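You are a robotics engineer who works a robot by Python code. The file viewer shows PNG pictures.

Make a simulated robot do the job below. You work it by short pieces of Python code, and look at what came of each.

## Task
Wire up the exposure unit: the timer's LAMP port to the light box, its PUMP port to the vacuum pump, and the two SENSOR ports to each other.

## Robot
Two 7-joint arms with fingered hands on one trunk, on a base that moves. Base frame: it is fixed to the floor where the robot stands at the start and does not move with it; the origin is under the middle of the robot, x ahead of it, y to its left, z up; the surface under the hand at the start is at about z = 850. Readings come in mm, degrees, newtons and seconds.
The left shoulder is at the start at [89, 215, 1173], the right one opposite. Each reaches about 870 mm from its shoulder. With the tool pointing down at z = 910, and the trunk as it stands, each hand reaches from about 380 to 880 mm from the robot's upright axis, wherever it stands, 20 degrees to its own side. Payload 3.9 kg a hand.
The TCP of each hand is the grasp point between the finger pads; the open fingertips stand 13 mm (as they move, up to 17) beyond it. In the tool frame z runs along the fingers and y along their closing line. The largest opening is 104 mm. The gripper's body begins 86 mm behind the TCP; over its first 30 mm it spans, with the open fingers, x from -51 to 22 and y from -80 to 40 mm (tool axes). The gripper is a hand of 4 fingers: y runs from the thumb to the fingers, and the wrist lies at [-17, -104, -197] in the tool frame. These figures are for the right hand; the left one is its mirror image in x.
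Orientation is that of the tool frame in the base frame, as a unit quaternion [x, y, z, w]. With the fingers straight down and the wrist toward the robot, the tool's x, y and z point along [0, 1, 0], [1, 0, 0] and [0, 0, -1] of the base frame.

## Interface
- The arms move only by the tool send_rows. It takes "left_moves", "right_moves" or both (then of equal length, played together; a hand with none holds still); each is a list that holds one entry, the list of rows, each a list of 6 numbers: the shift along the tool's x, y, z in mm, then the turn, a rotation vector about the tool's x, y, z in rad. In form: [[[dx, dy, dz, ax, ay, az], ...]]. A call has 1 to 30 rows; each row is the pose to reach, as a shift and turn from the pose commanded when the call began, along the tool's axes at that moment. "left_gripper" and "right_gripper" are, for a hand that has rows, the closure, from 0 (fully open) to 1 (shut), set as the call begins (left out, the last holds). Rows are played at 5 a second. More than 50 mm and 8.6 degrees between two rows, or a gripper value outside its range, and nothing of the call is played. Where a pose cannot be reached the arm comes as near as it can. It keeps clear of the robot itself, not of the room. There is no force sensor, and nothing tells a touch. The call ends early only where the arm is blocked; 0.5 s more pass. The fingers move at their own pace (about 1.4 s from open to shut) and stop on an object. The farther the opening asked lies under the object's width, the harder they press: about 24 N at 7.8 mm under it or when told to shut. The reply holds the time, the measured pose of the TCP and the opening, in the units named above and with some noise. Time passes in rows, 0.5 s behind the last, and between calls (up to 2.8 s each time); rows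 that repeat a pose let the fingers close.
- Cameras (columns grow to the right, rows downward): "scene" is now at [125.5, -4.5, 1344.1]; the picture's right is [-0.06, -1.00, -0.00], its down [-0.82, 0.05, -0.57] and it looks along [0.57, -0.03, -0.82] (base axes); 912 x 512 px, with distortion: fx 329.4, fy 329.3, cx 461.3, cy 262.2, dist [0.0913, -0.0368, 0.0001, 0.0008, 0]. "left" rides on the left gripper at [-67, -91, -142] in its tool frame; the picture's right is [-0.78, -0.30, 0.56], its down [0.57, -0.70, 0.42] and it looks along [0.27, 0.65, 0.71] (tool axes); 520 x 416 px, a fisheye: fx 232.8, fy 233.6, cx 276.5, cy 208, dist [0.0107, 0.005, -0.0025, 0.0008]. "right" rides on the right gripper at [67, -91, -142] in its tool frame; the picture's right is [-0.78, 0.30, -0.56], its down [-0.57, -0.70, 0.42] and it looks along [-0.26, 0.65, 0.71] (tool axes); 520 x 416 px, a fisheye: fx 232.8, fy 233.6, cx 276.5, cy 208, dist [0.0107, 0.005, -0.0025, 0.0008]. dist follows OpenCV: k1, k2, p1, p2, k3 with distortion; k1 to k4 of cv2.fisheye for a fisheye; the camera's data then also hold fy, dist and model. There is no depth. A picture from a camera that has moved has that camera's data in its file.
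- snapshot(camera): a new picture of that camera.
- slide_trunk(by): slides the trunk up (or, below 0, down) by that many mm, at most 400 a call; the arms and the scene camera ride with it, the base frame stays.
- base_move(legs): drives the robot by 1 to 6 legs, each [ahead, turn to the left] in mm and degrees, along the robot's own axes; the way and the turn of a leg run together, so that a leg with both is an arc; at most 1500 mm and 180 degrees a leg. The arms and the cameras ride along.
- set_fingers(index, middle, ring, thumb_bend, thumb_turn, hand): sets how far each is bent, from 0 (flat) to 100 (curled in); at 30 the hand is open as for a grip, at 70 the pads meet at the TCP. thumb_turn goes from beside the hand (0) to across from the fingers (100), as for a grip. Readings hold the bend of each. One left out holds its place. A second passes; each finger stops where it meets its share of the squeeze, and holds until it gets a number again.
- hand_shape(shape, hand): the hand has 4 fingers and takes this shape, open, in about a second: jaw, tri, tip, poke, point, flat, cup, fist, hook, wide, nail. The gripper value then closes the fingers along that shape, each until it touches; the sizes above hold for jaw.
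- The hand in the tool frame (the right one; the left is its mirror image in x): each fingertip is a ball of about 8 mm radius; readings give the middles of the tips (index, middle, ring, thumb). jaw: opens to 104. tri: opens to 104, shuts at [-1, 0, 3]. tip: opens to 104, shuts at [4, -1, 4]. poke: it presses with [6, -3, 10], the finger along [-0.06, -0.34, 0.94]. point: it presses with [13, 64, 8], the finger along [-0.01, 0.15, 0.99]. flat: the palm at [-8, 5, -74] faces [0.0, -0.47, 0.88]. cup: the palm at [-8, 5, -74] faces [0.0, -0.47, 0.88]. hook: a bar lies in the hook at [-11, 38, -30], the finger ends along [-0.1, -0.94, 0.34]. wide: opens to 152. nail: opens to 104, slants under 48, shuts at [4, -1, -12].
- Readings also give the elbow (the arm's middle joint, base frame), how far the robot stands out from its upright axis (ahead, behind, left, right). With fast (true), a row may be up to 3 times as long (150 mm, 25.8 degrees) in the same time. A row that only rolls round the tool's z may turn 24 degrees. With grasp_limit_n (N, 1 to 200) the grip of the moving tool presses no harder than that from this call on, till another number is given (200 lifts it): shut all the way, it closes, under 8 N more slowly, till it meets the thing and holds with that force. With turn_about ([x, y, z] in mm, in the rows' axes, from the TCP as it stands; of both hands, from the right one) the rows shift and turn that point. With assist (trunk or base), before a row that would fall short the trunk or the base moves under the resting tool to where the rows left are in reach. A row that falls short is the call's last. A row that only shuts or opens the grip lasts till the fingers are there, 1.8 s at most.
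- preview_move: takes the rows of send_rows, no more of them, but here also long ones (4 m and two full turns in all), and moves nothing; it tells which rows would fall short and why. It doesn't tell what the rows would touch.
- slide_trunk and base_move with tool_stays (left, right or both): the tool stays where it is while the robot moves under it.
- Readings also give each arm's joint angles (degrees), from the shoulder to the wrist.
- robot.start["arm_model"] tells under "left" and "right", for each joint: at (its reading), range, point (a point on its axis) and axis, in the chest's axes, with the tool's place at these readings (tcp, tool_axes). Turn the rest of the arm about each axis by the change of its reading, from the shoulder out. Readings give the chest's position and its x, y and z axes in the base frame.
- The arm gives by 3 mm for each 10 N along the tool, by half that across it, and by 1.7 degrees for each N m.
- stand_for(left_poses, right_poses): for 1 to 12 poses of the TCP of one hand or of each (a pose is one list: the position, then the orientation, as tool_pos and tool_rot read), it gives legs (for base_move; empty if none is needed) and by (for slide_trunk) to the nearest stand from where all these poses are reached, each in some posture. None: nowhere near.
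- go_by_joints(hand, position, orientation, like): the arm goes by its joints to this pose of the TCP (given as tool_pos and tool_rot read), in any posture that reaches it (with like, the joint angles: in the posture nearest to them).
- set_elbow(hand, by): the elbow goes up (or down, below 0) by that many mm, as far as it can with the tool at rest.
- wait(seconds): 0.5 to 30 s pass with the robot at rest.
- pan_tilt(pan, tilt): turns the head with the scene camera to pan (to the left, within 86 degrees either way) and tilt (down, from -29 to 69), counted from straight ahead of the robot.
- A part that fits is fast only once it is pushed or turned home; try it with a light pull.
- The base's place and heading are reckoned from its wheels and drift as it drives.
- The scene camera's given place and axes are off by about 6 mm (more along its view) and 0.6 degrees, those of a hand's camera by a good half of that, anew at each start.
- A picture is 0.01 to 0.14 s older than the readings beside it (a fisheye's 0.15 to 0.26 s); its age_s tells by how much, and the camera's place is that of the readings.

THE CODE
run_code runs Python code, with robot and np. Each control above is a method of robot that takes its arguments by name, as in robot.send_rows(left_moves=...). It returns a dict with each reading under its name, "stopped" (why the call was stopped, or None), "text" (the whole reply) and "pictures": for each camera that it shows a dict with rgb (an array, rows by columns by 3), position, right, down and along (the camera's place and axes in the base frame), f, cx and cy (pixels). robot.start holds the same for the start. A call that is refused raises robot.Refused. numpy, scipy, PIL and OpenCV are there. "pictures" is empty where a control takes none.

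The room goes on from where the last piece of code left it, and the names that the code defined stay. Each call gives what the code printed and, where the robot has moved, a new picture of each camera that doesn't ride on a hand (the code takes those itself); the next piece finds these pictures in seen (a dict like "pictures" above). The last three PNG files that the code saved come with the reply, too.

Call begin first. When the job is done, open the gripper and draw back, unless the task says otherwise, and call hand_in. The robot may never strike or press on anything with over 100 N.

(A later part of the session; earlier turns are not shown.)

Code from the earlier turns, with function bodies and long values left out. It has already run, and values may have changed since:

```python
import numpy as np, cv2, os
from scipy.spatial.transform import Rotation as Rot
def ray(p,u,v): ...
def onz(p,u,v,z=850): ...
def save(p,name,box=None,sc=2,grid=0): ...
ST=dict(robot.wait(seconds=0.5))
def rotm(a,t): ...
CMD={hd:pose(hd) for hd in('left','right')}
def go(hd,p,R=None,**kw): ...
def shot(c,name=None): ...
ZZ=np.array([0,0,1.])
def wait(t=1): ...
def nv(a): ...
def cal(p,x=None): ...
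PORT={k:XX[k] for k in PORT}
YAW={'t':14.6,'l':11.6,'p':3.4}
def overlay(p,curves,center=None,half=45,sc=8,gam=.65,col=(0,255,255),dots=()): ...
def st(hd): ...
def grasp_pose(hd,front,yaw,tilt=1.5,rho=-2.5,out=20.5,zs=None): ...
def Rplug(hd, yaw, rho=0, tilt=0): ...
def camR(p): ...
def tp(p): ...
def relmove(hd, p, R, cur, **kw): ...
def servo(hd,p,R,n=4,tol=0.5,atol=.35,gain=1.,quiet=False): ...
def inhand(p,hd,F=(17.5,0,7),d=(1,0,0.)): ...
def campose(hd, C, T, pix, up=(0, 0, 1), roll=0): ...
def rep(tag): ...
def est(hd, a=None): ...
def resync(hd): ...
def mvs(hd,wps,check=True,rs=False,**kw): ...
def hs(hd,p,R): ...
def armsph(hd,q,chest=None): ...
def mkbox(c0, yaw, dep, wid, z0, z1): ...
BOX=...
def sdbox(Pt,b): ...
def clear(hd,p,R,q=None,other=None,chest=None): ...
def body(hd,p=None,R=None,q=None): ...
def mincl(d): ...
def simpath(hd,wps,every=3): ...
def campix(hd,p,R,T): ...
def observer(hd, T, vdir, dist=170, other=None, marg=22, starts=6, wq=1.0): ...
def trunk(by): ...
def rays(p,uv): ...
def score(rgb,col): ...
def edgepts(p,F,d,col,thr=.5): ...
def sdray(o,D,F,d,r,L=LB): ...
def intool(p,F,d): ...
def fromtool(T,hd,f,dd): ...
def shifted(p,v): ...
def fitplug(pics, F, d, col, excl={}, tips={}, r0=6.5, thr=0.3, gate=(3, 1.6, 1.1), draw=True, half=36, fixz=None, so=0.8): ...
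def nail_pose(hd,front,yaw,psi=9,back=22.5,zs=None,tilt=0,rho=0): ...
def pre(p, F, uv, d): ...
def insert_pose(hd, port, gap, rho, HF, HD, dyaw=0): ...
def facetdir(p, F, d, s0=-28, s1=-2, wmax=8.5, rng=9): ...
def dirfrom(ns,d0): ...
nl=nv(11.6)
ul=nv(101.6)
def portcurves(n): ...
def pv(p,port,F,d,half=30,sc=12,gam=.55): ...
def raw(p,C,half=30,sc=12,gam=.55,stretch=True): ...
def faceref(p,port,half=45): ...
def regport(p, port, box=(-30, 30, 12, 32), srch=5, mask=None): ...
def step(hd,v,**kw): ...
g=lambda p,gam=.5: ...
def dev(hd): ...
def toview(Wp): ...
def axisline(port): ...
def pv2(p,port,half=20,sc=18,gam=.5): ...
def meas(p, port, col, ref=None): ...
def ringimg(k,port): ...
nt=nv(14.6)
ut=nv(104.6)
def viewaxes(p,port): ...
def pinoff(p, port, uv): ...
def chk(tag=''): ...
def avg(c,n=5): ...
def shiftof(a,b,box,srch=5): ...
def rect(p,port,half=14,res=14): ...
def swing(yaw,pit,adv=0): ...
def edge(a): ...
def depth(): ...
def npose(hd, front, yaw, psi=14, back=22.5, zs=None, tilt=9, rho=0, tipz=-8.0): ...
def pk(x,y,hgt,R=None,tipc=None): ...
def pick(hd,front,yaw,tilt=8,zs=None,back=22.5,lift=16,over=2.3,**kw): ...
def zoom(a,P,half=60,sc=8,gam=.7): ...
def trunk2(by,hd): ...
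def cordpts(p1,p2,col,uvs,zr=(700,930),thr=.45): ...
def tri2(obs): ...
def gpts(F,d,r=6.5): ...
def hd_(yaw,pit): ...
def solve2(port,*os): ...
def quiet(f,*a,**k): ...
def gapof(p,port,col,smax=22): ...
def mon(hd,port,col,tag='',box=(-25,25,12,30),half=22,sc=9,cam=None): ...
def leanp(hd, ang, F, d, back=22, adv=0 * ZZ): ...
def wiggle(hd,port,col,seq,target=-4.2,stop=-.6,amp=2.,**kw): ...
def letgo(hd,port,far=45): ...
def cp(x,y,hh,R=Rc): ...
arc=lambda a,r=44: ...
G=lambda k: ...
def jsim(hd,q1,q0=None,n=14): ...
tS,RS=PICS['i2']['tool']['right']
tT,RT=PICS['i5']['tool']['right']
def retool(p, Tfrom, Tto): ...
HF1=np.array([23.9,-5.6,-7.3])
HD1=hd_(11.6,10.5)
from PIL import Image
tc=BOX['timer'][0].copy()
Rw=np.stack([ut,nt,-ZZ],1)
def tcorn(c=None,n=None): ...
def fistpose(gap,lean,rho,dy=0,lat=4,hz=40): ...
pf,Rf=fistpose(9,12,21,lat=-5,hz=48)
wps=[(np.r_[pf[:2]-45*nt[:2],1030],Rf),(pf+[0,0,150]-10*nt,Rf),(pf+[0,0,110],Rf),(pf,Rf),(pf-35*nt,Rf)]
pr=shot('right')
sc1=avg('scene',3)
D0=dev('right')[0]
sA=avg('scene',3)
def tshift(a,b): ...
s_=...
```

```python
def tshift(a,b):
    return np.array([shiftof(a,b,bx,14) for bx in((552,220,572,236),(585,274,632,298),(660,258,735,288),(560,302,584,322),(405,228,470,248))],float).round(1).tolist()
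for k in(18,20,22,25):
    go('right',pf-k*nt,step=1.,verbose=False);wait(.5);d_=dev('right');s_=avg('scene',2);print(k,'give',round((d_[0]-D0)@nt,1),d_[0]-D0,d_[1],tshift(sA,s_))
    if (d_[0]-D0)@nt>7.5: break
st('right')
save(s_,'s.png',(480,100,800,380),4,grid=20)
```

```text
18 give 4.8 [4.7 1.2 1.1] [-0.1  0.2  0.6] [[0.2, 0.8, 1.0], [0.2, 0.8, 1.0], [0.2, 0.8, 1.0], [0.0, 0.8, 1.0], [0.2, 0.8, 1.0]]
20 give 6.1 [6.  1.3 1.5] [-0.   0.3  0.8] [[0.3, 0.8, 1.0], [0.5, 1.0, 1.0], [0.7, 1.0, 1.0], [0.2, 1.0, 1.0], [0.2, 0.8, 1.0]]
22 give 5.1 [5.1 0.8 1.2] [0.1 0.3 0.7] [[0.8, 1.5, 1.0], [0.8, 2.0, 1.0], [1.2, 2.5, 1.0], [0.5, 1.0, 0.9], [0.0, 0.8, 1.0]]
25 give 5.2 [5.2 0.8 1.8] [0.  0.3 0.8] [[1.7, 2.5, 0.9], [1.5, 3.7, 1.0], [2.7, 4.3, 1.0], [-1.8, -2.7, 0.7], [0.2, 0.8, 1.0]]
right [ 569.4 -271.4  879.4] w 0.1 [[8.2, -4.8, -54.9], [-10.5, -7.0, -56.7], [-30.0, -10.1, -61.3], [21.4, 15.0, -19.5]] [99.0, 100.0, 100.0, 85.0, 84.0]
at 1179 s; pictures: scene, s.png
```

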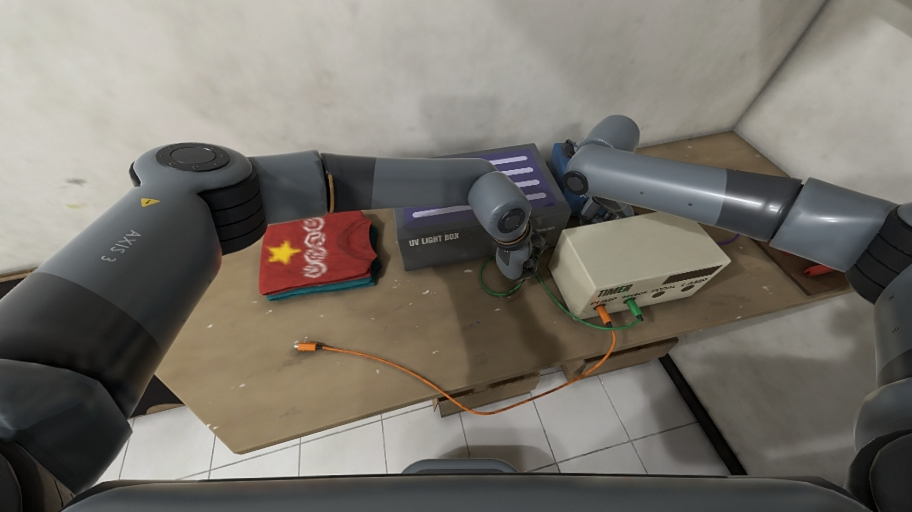

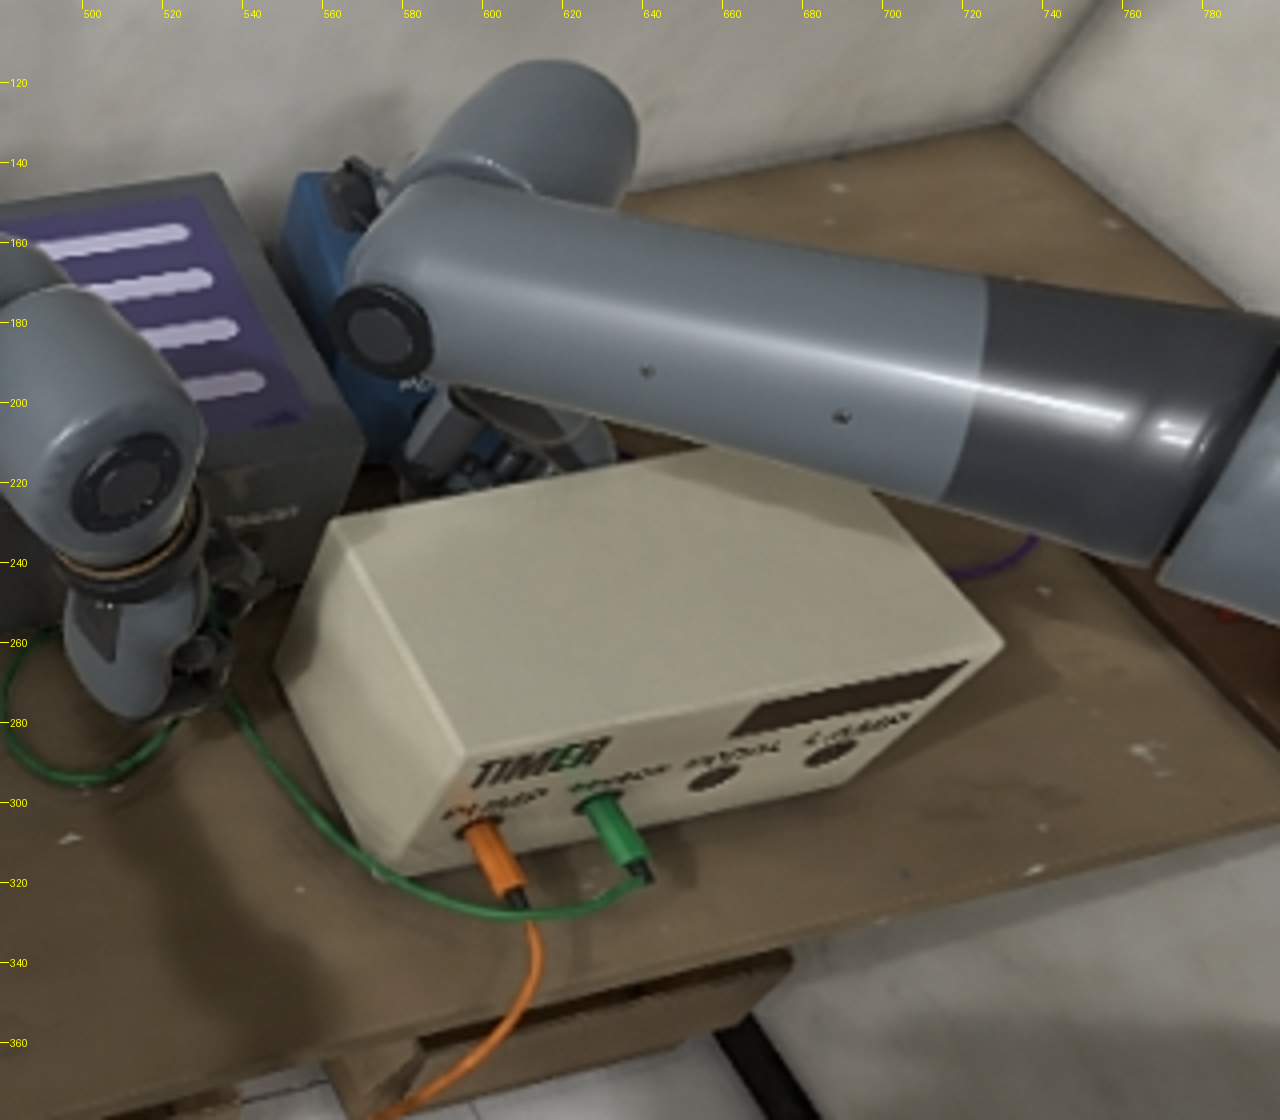

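```python
for k in(32,39):
    go('right',pf-k*nt,step=1.2,verbose=False);wait(.5);d_=dev('right');s_=avg('scene',2);print(k,'give',round((d_[0]-D0)@nt,1),d_[0]-D0,d_[1],tshift(sA,s_))
    if (d_[0]-D0)@nt>7.5: break
go('right',pf-20*nt,step=3,verbose=False)
go('right',pf-20*nt+[0,0,125],step=15)
wait(.6);sB=avg('scene',4);save(sB,'s.png',(480,100,800,380),4,grid=20)
pr=shot('right');save(pr,'r.png')
```

```text
32 give 5.3 [ 5.5 -0.1  1.7] [0.  0.4 0.8] [[3.2, 4.3, 0.9], [2.7, 6.2, 1.0], [5.3, 7.7, 0.9], [-2.8, -4.5, 0.6], [0.2, 0.8, 1.0]]
39 give 4.9 [4.8 0.9 1.5] [-0.1  0.3  0.8] [[4.7, 7.7, 1.0], [4.5, 10.3, 0.9], [8.0, 11.7, 0.9], [0.2, 1.8, 0.6], [0.2, 0.8, 1.0]]
right at [ 569.4 -271.8 1002.7] err [-0.8  0.2 -0.6] 0.09 w 0.1 q [  68.    66.   -65.8   99.9   79.9 -103.8  116.2] el [287.3, -429.0, 1235.4]
at 1188 s; pictures: scene, s.png, r.png
```

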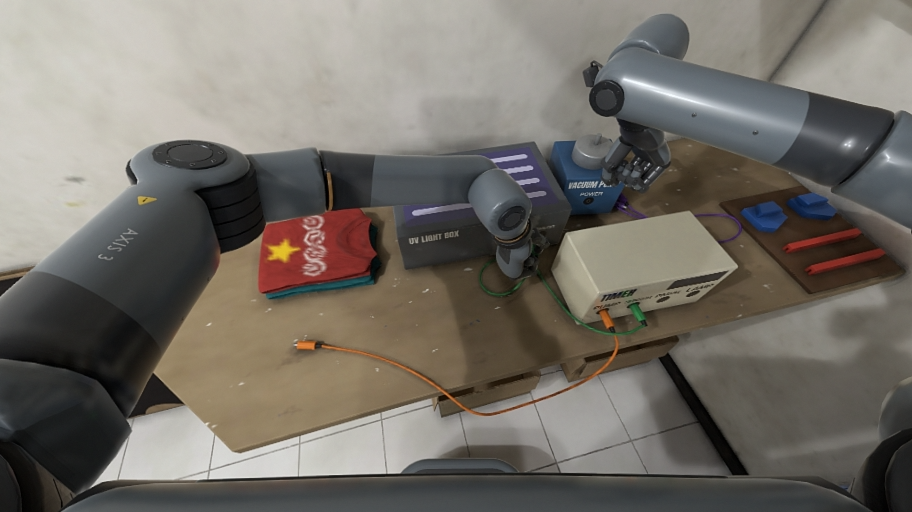

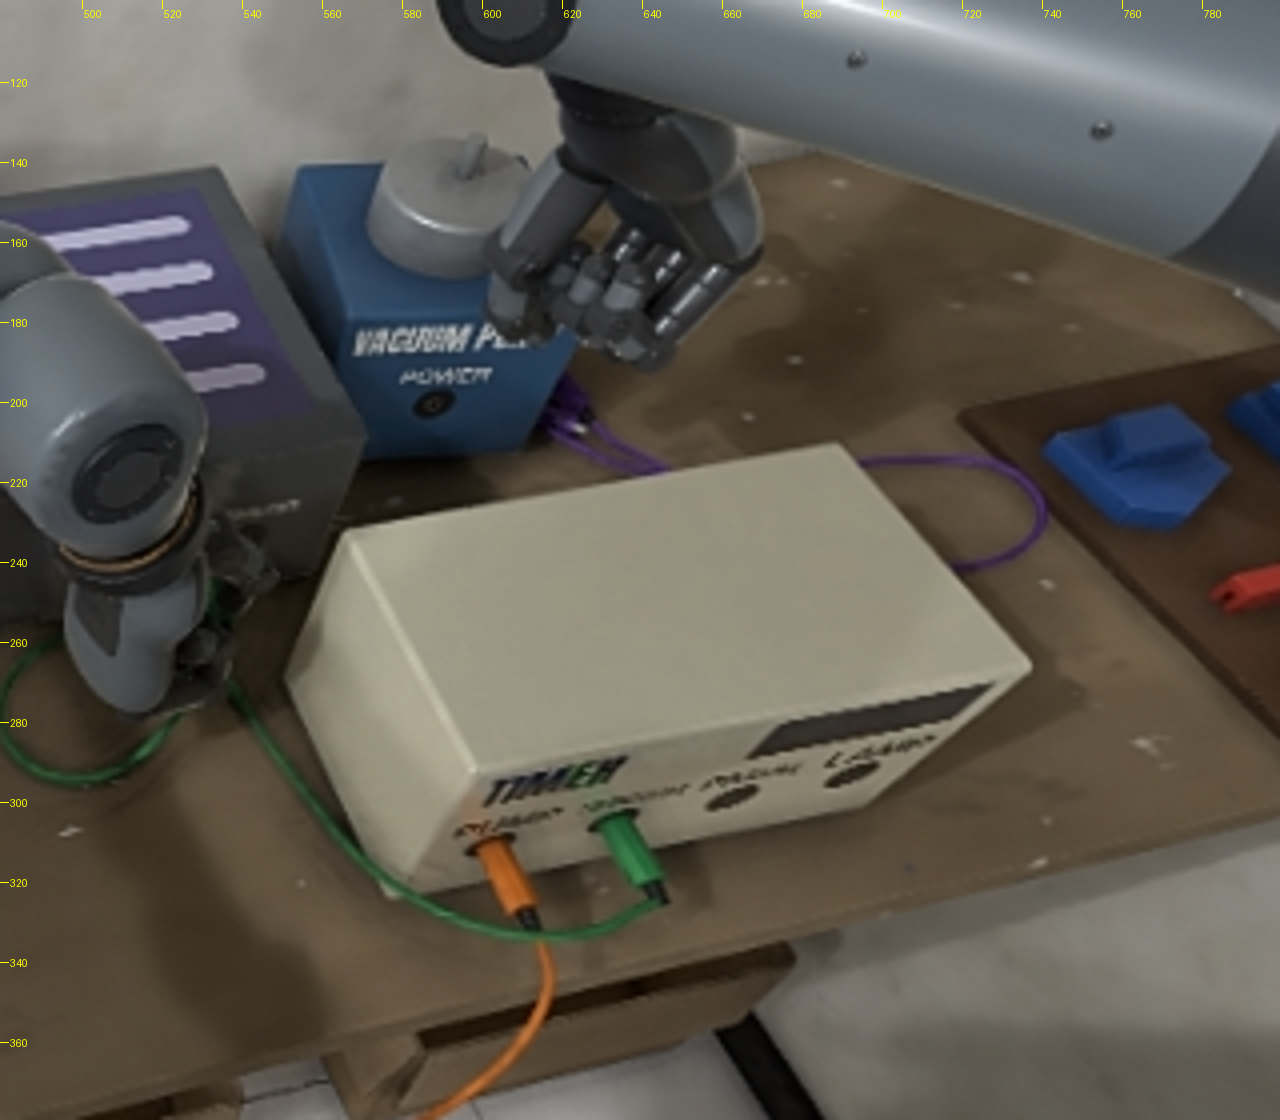

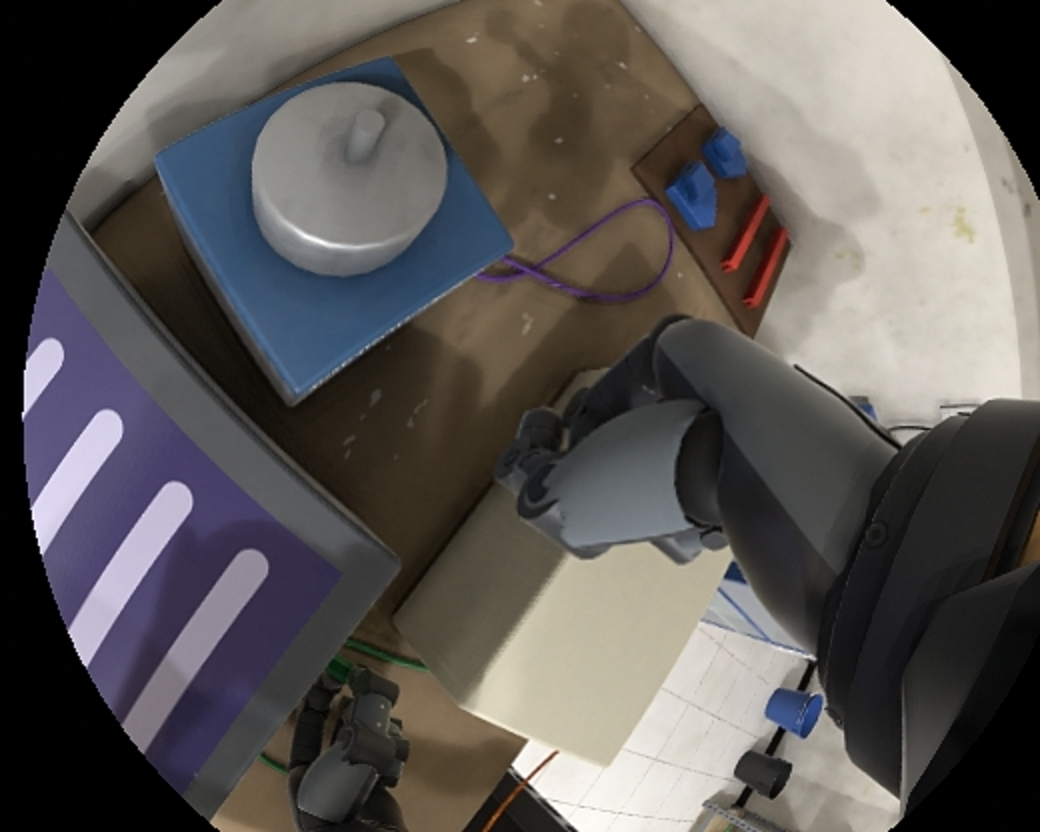

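```python
z4=lambda u,v:(480+u/4-.5,100+v/4-.5)
A_=np.array([onz(cal(sc1),*z4(*uv),971) for uv in[(325,512),(460,741),(991,625),(801,415)]])
B_=np.array([onz(cal(sB),*z4(*uv),971) for uv in[(347,532),(472,771),(1033,664),(838,443)]])
print(B_-A_,A_.mean(0)-tc)
a0,b0=A_.mean(0),B_.mean(0);da,db=A_-a0,B_-b0
th=np.arctan2(np.cross(da,db)[:,2].sum(),(da*db).sum());print('turn',np.degrees(th),'shift',b0-a0,(b0-a0)@nt,(b0-a0)@ut)
def movetimer(sh,th):
    global nt,ut,tc
    Q=rotm(ZZ,th);c=BOX['timer'][0]
    for k in('tPUMP','tSENS','tPED','tLAMP'): PORT[k]=c+sh+Q@(PORT[k]-c)
    YAW['t']+=np.degrees(th);nt,ut=nv(YAW['t']),nv(YAW['t']+90)
    BOX['timer']=(c+sh,BOX['timer'][1]@Q.T,BOX['timer'][2]);tc=c+sh
    print(YAW,PORT,BOX['timer'][1][0],nt)
movetimer(np.r_[(b0-a0)[:2],0],th)
K=tcorn();print('corner',(K[0]-PORT['lSENS'])@np.c_[-nl,ul])
```

```text
[[-14.8  -6.3   0. ]
 [-15.8   0.2   0. ]
 [-22.1  -4.1   0. ]
 [-21.5  -6.7   0. ]] [ 1.5  1.9 60.2]
turn -1.745899450106757 shift [-18.5  -4.2   0. ] -19.007492321907026 0.5861926722060963
{'t': np.float64(12.854100549893243), 'l': 11.6, 'p': 3.4} {'tPUMP': array([ 390. , -252. ,  898.3]), 'tSENS': array([ 402.1, -307.8,  898.2]), 'tPED': array([ 413.3, -362.6,  898.1]), 'tLAMP': array([ 425.8, -418.2,  898.2]), 'lPOW': array([549.3, -91.9, 898.2]), 'pPOW': array([ 662.1, -288. ,  898.3]), 'lSENS': array([ 565.4, -170. ,  898.3])} [1.  0.2 0. ] [1.  0.2 0. ]
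corner [62.6 -8.4]
at 1188 s; pictures: none, as the robot has not moved
```

```python
resync('right')
wps=[(np.array([540,-290,1050.]),CMD['right'][1]),(np.array([530,-280,1060.]),Rw),(tT+[-20,-10,55],RT),(tT+[0,0,4],RT)]
simpath('right',wps,every=3)
```

```text
[ 555. -282. 1026.] 0.0 [ 97.  73. -99. 104.  96. -90. 117.] el [ 277. -423. 1331.] ('timer', 10, 43)
[ 538. -288. 1052.] 0.0 [ 95.  82. -94. 115.  88. -88. 107.] el [ 242. -450. 1331.] ('timer', 10, 63)
[ 536. -286. 1054.] 0.0 [ 82.  89. -81. 124.  76. -81.  91.] el [ 211. -473. 1310.] ('timer', 10, 67)
[ 533. -283. 1057.] 0.0 [ 52.  92. -50. 129.  68. -73.  70.] el [ 176. -494. 1271.] ('timer', 10, 71)
[ 531. -281. 1059.] 0.0 [ 22.  88. -20. 130.  67. -65.  45.] el [ 144. -505. 1226.] ('timer', 10, 75)
[ 552. -258. 1057.] 0.0 [ 21.  81. -19. 128.  66. -59.  22.] el [ 154. -500. 1192.] ('timer', 9, 77)
[ 585. -225. 1053.] 0.0 [ 28.  74. -24. 123.  68. -55.  -3.] el [ 184. -485. 1167.] ('cyl', 5, 68)
[ 618. -192. 1048.] 0.0 [ 36.  68. -30. 116.  76. -52. -30.] el [ 217. -468. 1158.] ('cyl', 9, 70)
[ 651. -159. 1044.] 0.0 [ 43.  60. -33. 105.  86. -55. -61.] el [ 255. -440. 1146.] ('cyl', 8, 54)
[ 671. -149.  993.] 0.0 [ 42.  53. -36.  99.  82. -53. -65.] el [ 265. -419. 1121.] ('light', 10, 18)
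worst ('light', 10, 18)
at 1188 s; pictures: scene
```

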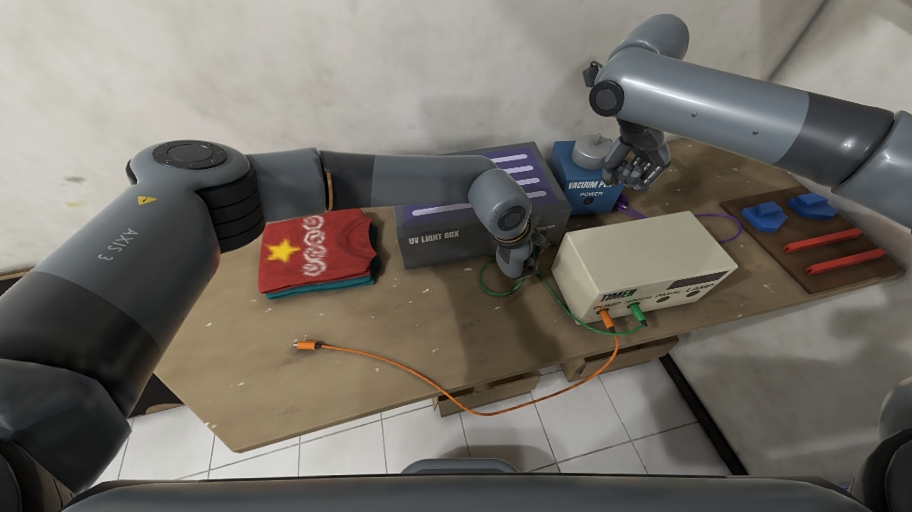

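```python
mvs('right',wps,step=25,astep=6)
resync('left');B=np.c_[nl,ul,ZZ]
F,d=fromtool(CMD['left'],'left',HF1,HD1);print((F-PORT['lSENS'])@B,d@B)
pL,RL=insert_pose('left','lSENS',20.5,58,HF1,HD1)
go('left',pL+14*ul+[0,0,1],RL,step=3,astep=1,verbose=False);wait(.5);D0=dev('left')[0];print(D0)
for k in(8,2):
    go('left',pL+k*ul+[0,0,1],RL,step=2,verbose=False);wait(.5);print(k,(dev('left')[0]-D0)@B)
st('left')
a1=avg('right',4);q1=regport(a1,'lSENS',box=(-25,25,12,30))
Image.fromarray(np.hstack([pv2(q1,'lSENS',half=25,sc=14),raw(q1,PORT['lSENS']-25*nl,half=50,sc=7)])).save('a.png')
```

```text
right at [ 671.4 -148.9  991.6] err [ 0.1  0.3 -1. ] 0.34 w 0.1 q [ 59.7  65.9 -62.2  99.5  98.2 -35.6 -64.9] el [278.9, -438.0, 1206.6]
[-20.   28.1   0.5] [ 1. -0. -0.]
[-1.3  0.7  0.4]
8 [ 1.4  0.3 -0.2]
2 [ 1.6 -0.5 -0.8]
left [ 525.8 -185.4  892.1] w 6.1 [[-8.1, 9.5, -11.7], [10.7, -1.8, -56.8], [30.3, -5.1, -64.0], [1.9, -13.4, -14.0]] [74.0, 100.0, 100.0, 50.0, 100.0]
port px [105.06 182.27] shift [-1.12  2.89] ncc 0.85
at 1203 s; pictures: scene, a.png
```

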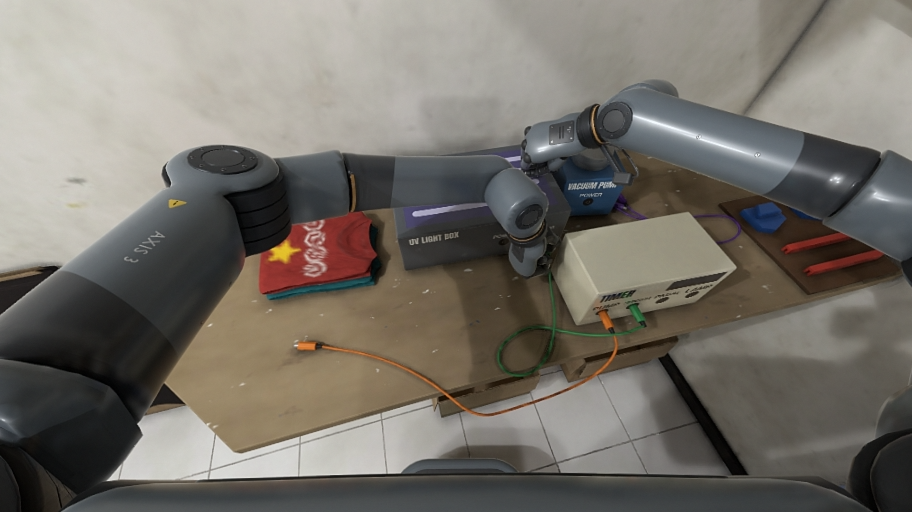

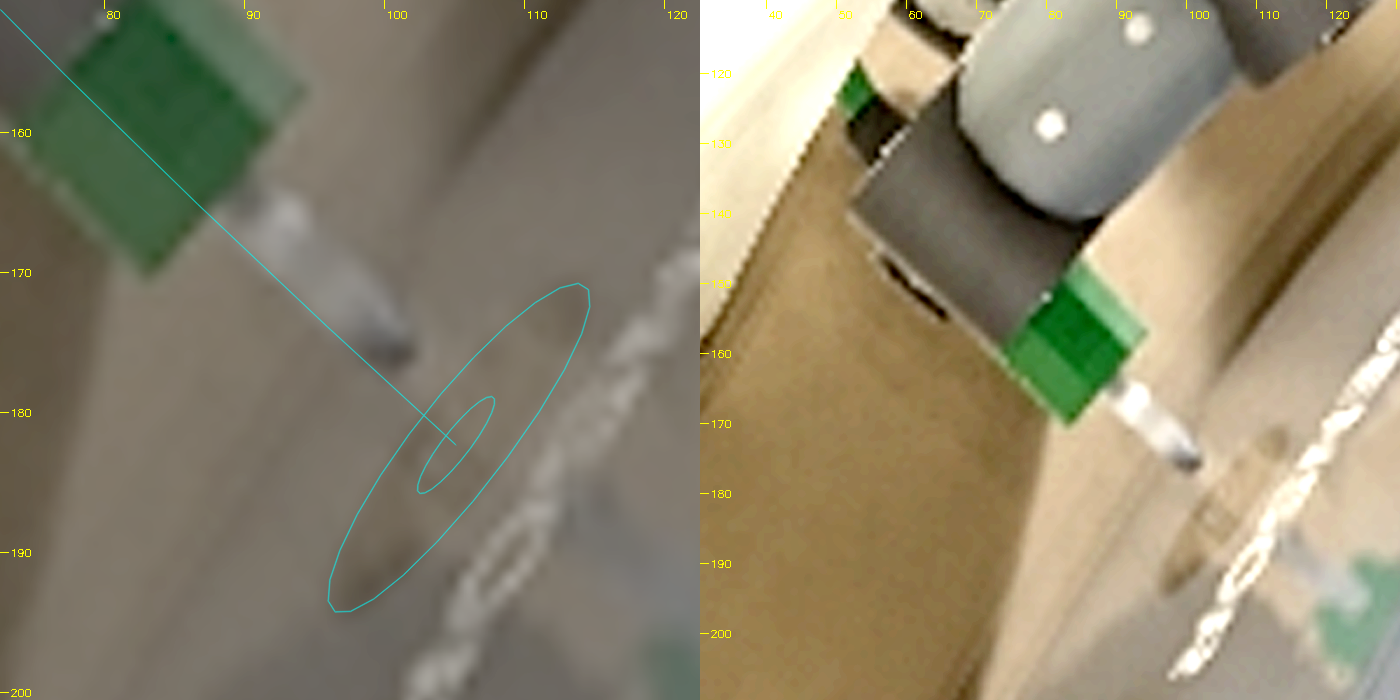

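```python
o1=pinoff(q1,'lSENS',(100.6,174.7));o1b=pinoff(q1,'lSENS',(91,165))
resync('right');pS=tS+9*nl+4*ul
wps=[(tT+[0,0,26],RT),(pS+[0,0,22],RS),(pS,RS)]
w_=simpath('right',wps,every=3)
if w_[2]>=8:
    mvs('right',wps,step=12,astep=4);wait(1)
    a2=avg('right',5);q2=regport(a2,'lSENS',box=(-25,25,12,30))
    Image.fromarray(np.hstack([pv2(q2,'lSENS',half=25,sc=14),raw(q2,PORT['lSENS']-25*nl,half=50,sc=7)])).save('a.png')
```

```text
offset -1.96 along (left,up) [-0.93 -0.37] out 6.3
offset -2.31 along (left,up) [-0.93 -0.37] out 16.9
[ 671. -149. 1015.] 0.0 [ 50.  61. -46. 100.  90. -47. -63.] el [ 271. -436. 1170.] ('other', 3, 39)
[ 665. -172. 1018.] 0.0 [ 32.  48. -18.  98.  92. -61. -97.] el [ 240. -417. 1085.] ('cyl', 8, 22)
[ 661. -188.  999.] 0.0 [  28.   42.  -10.   92.   98.  -69. -121.] el [ 230. -401. 1057.] ('cyl', 8, 11)
worst ('cyl', 8, 11)
right at [ 662.4 -187.2  999.9] err [1.1 0.4 1.3] 0.34 w 0.1 q [  42.7   65.5  -39.7   91.1  128.2  -49.7 -130.1] el [242.7, -455.7, 1165.7]
port px [185.35 114.41] shift [-0.26  0.02] ncc 0.75
at 1207 s; pictures: scene, a.png
```

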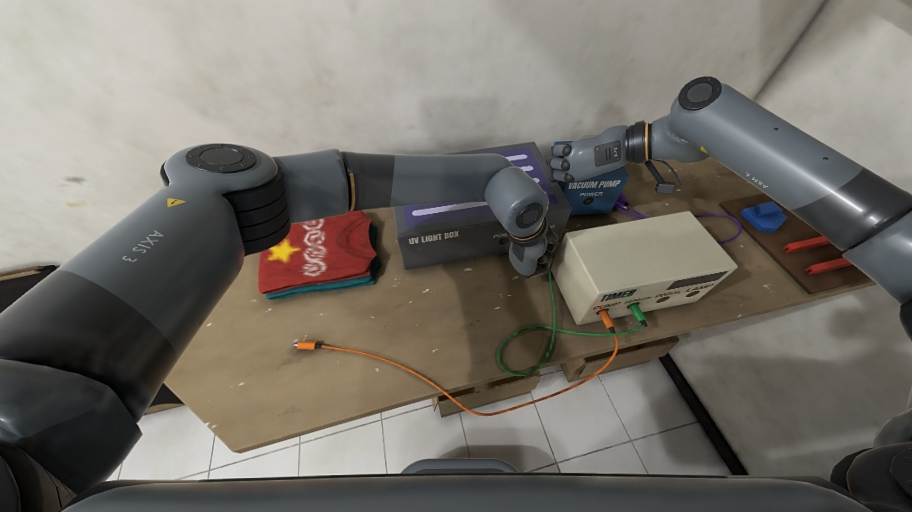

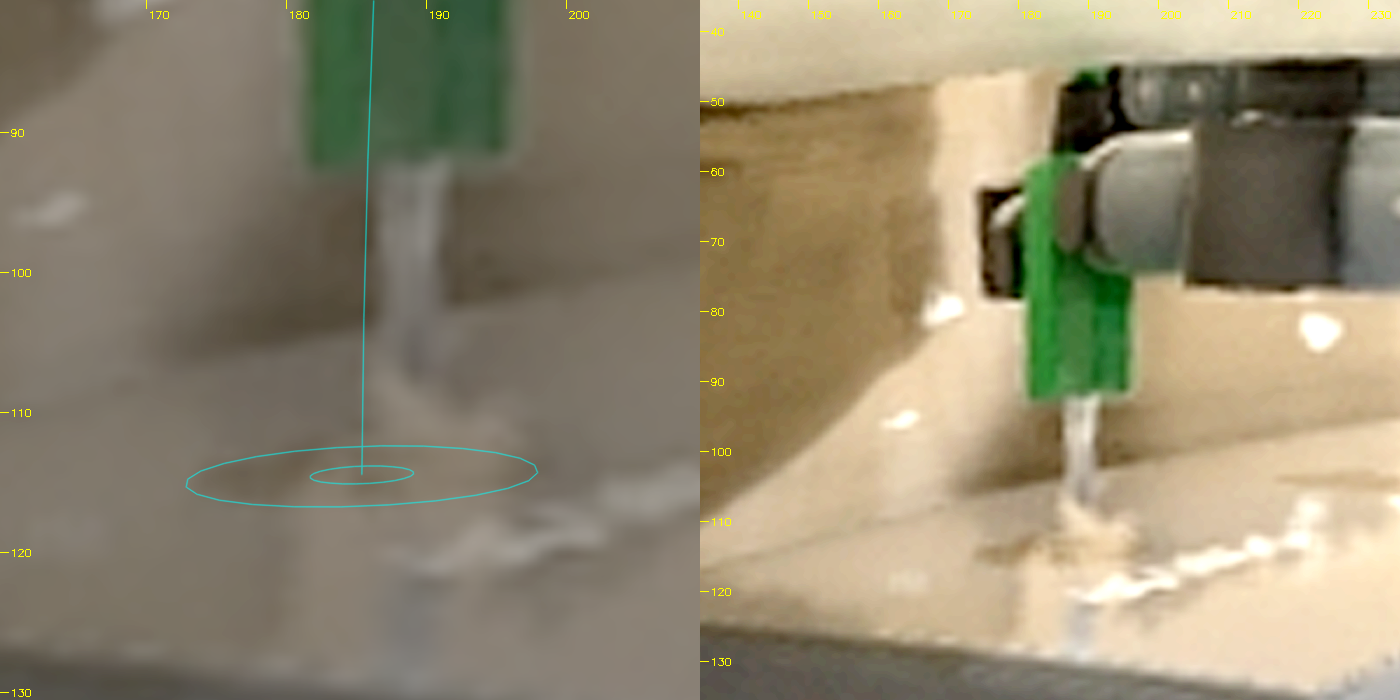

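```python
o2=pinoff(q2,'lSENS',(188.9,105));o2b=pinoff(q2,'lSENS',(189.1,94))
cor=solve2('lSENS',o1,o2);solve2('lSENS',o1b,o2b)
step('left',-cor+2*nl,step=1.);wait(1)
a2=avg('right',6);q2=regport(a2,'lSENS',box=(-25,25,12,30))
Image.fromarray(np.hstack([pv2(q2,'lSENS',half=25,sc=14),raw(q2,PORT['lSENS']-5*nl,half=25,sc=14)])).save('a.png')
print(cal(q2)['position']-PORT['lSENS'],(cal(q2)['position']-PORT['lSENS'])@B)
```

```text
offset -3.04 along (left,up) [-0.59 -0.8 ] out 8.2
offset -2.98 along (left,up) [-0.59 -0.8 ] out 17.9
pin is left 0.84 up 3.16
pin is left 1.43 up 2.64
port px [185.35 114.47] shift [-0.16  0.09] ncc 0.75
[  -1.4 -174.   125.6] [ -36.4 -170.1  125.6]
at 1209 s; pictures: scene, a.png
```

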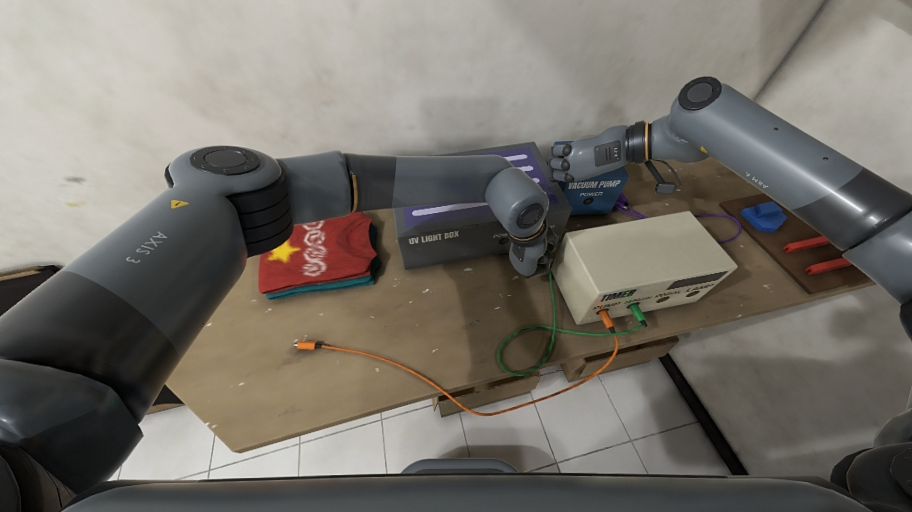

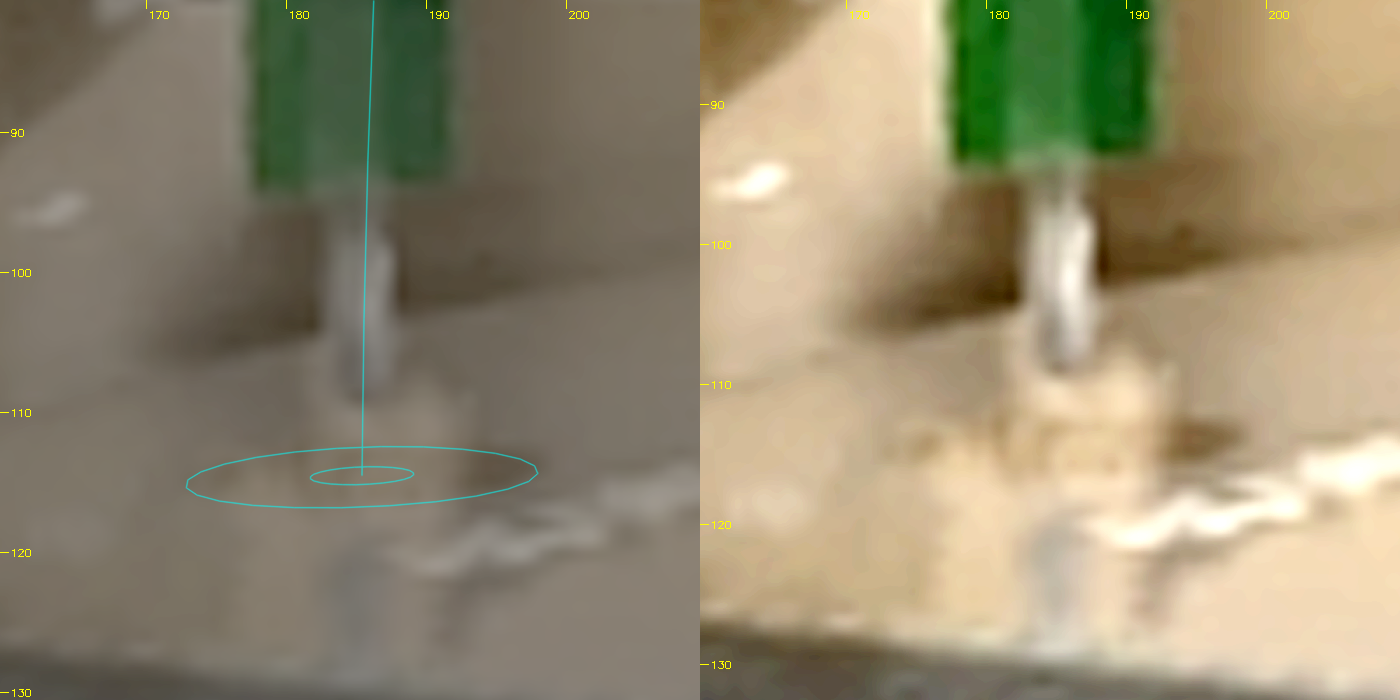

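```python
al=avg('left',5);TL=tp(al);F,d=fromtool(TL,'left',HF1,HD1)
print('model',(F-PORT['lSENS'])@B,d@B)
Fs=PORT['lSENS']-18.3*nl
nA=facetdir(q2,Fs-.6*ZZ,nl,s0=-13,s1=-1)
nB=facetdir(q1,Fs-2*nl+cor,nl,s0=-10,s1=-1)
nC=facetdir(al,F,d,s0=-14,s1=-1)
nA2=facetdir(q2,Fs-.6*ZZ,nl,s0=-28,s1=-1)
for n_ in(nA,nA2,nB,nC): print(np.round(n_@B,3))
for S_ in([nA,nB,nC],[nA2,nB,nC],[nA2,nC]): print(np.round(np.degrees(dirfrom(S_,nl)@B),1))
Image.fromarray(np.hstack([overlay(al,gpts(F,d),center=F-5*d,half=35,sc=10),overlay(q2,gpts(Fs,nl),center=Fs-10*nl,half=35,sc=10)])).save('a.png')
```

```text
model [-18.7   2.1  -2.4] [ 1.  0. -0.]
  facet turn -1.25 peak 1.24
  facet turn 2.25 peak 1.3
  facet turn 7.0 peak 2.42
  facet turn 1.25 peak 1.36
[ 0.  -0.6 -0.8]
[-0.  -0.6 -0.8]
[-0.  -0.9 -0.4]
[-0.1 -0.8  0.5]
[56.9 -4.8  5.2]
[56.9 -5.2  3.6]
[56.9 -6.2  3.1]
at 1209 s; pictures: a.png
```

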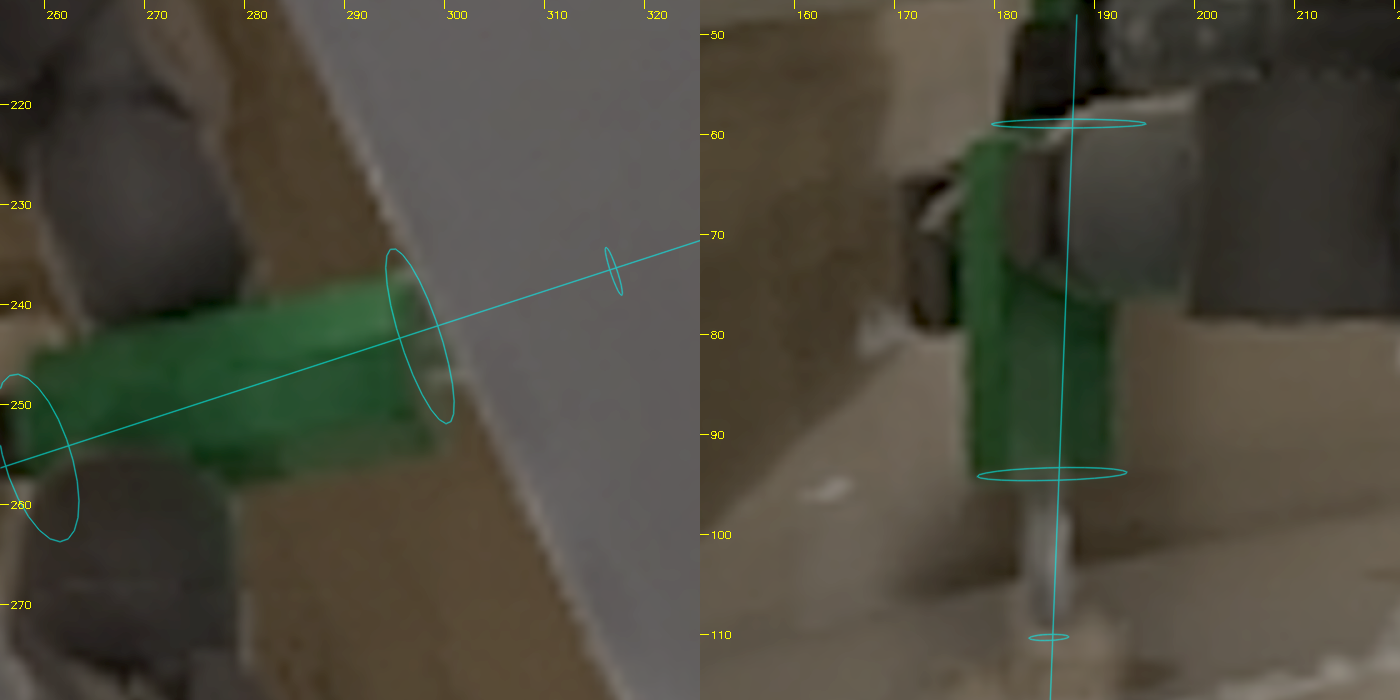

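```python
dw=dirfrom([nA,nA2,nB,nC,nC],nl);print(np.degrees(dw@B))
o,dr=ray(cal(al),297.5,246.2);Fw=o+dr*((F-o)@dr)
HF1,HD1=intool(al,Fw,dw)
tipw=Fw+14*dw;Q=Rot.align_vectors([nl],[dw])[0].as_matrix();p,R=CMD['left'];tipc=p+R@(TL[1].T@(tipw-TL[0]))
p2,R2=tipc+Q@(p-tipc),Q@R
for g in(0,18.3):
    c=clear('left',p2+g*nl,R2,other=body('right'));print(g,{k:(int(v.argmin()),round(v.min(),1)) for k,v in c.items() if v.min()<25})
    c=clear('left',p+g*nl,R,other=body('right'));print(' old',{k:(int(v.argmin()),round(v.min(),1)) for k,v in c.items() if v.min()<25})
go('left',p2,R2,step=1.,astep=1.);wait(1);print(dev('left'))
a2=avg('right',6);q2=regport(a2,'lSENS',box=(-25,25,12,30))
Image.fromarray(np.hstack([pv2(q2,'lSENS',half=25,sc=14),overlay(q2,axisline('lSENS'),center=PORT['lSENS']-22*nl,half=35,sc=10)])).save('a.png')
```

```text
[56.9 -5.2  4.3]
in tool F [22.7  -7.33 -6.67] yaw to thumb 18.3 pitch down 12.5
0 {'timer': (5, np.float64(-1.1)), 'light': (7, np.float64(18.3)), 'table': (4, np.float64(8.2))}
 old {'timer': (5, np.float64(5.7)), 'light': (7, np.float64(19.7)), 'table': (4, np.float64(3.3))}
18.3 {'timer': (5, np.float64(-1.5)), 'light': (7, np.float64(0.0)), 'table': (4, np.float64(8.2))}
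 old {'timer': (5, np.float64(5.4)), 'light': (7, np.float64(1.4)), 'table': (4, np.float64(3.3))}
left at [ 528.3 -189.   891.9] err [ 0.8  0.7 -0.2] 0.4 w 6.1 q [ 76.9  19.6 -84.8  69.5 -90.4  53.2   6. ] el [375.0, 219.7, 1177.1]
(array([ 0.2,  0.9, -0.5]), array([ 0.3, -0.1, -0. ]))
port px [185.36 114.44] shift [-0.16  0.07] ncc 0.74
at 1212 s; pictures: scene, a.png
```

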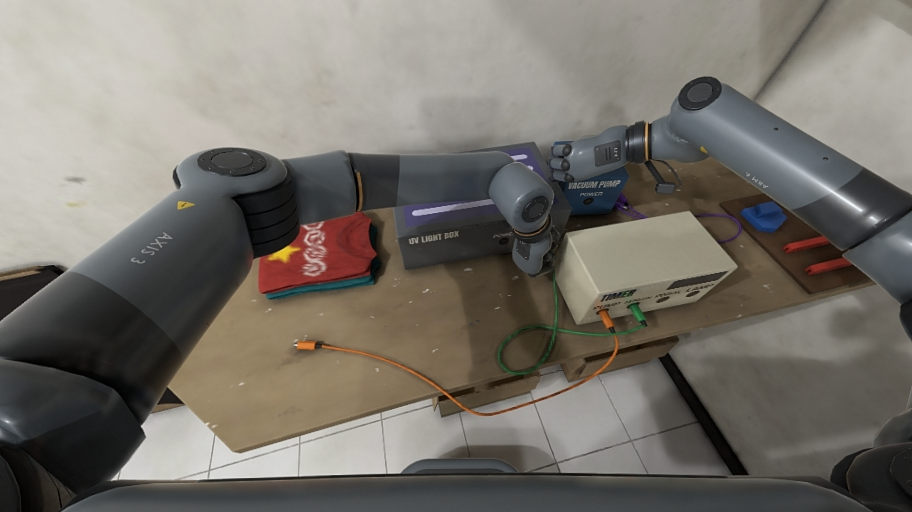

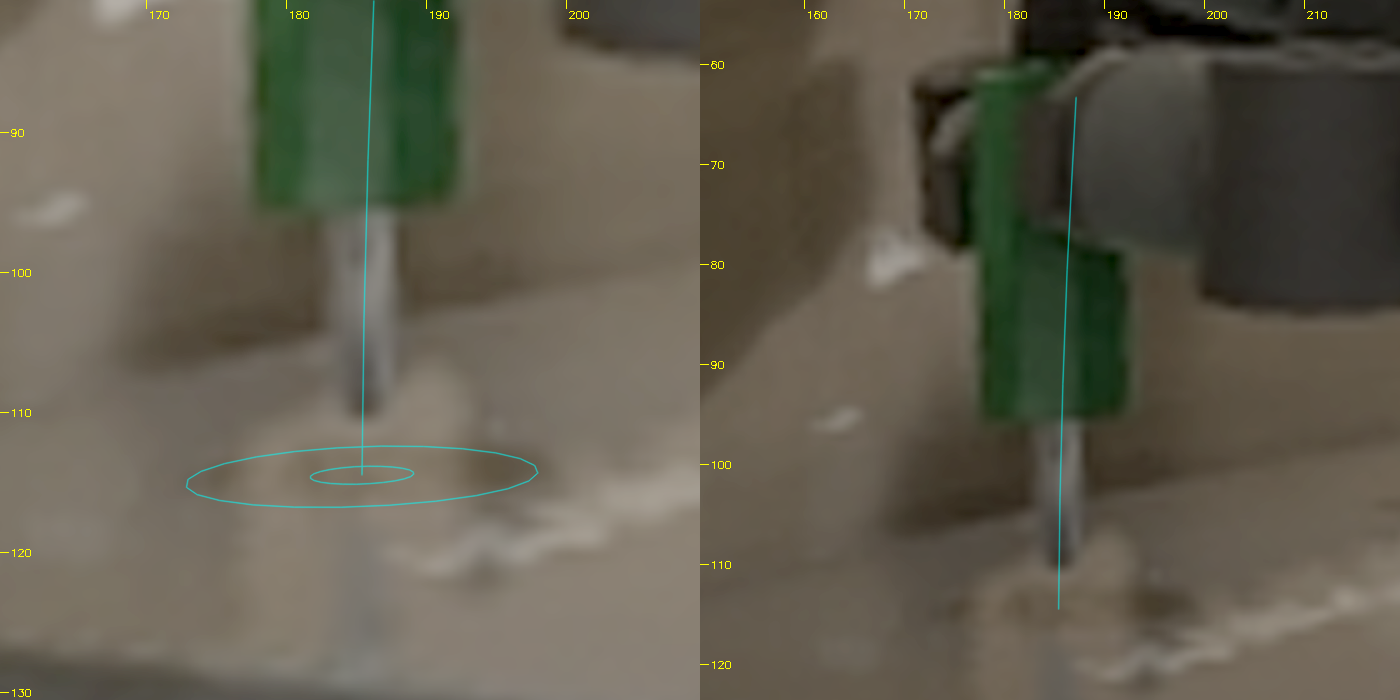

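```python
def turnplug(hd,pivot,dfrom,dto,**kw):
    Q=Rot.align_vectors([dto],[dfrom])[0].as_matrix();p,R=CMD[hd];kw.setdefault('verbose',False)
    go(hd,pivot+Q@(p-pivot),Q@R,step=1.,astep=1.,**kw)
w2=o2[1]
turnplug('left',tipc,nl-np.tan(np.radians(2.3))*w2,nl);wait(1)
a2=avg('right',6);q2=regport(a2,'lSENS',box=(-25,25,12,30))
mvs('right',[(pS+[0,0,22],RS),(tT+[0,0,26],RT),(tT+[0,0,4],RT)],step=12,astep=4);wait(1)
a1=avg('right',6);q1=regport(a1,'lSENS',box=(-25,25,12,30))
Image.fromarray(np.hstack([pv2(q2,'lSENS',half=25,sc=14),pv2(q1,'lSENS',half=25,sc=14)])).save('a.png')
Image.fromarray(raw(q1,PORT['lSENS']-30*nl,half=80,sc=6)).save('b.png');print(dev('left'))
```

```text
port px [185.53 114.43] shift [-0.09  0.05] ncc 0.7
right at [ 673.4 -147.2  994. ] err [2.1 2.  1.4] 0.42 w 0.1 q [ 62.8  66.6 -65.2  99.5  99.7 -35.  -64.7] el [279.1, -436.1, 1214.5]
port px [103.93 182.63] shift [0.99 1.03] ncc 0.89
(array([ 0.8,  2. , -0.7]), array([ 0.3, -0.1,  0.3]))
at 1218 s; pictures: scene, a.png, b.png
```

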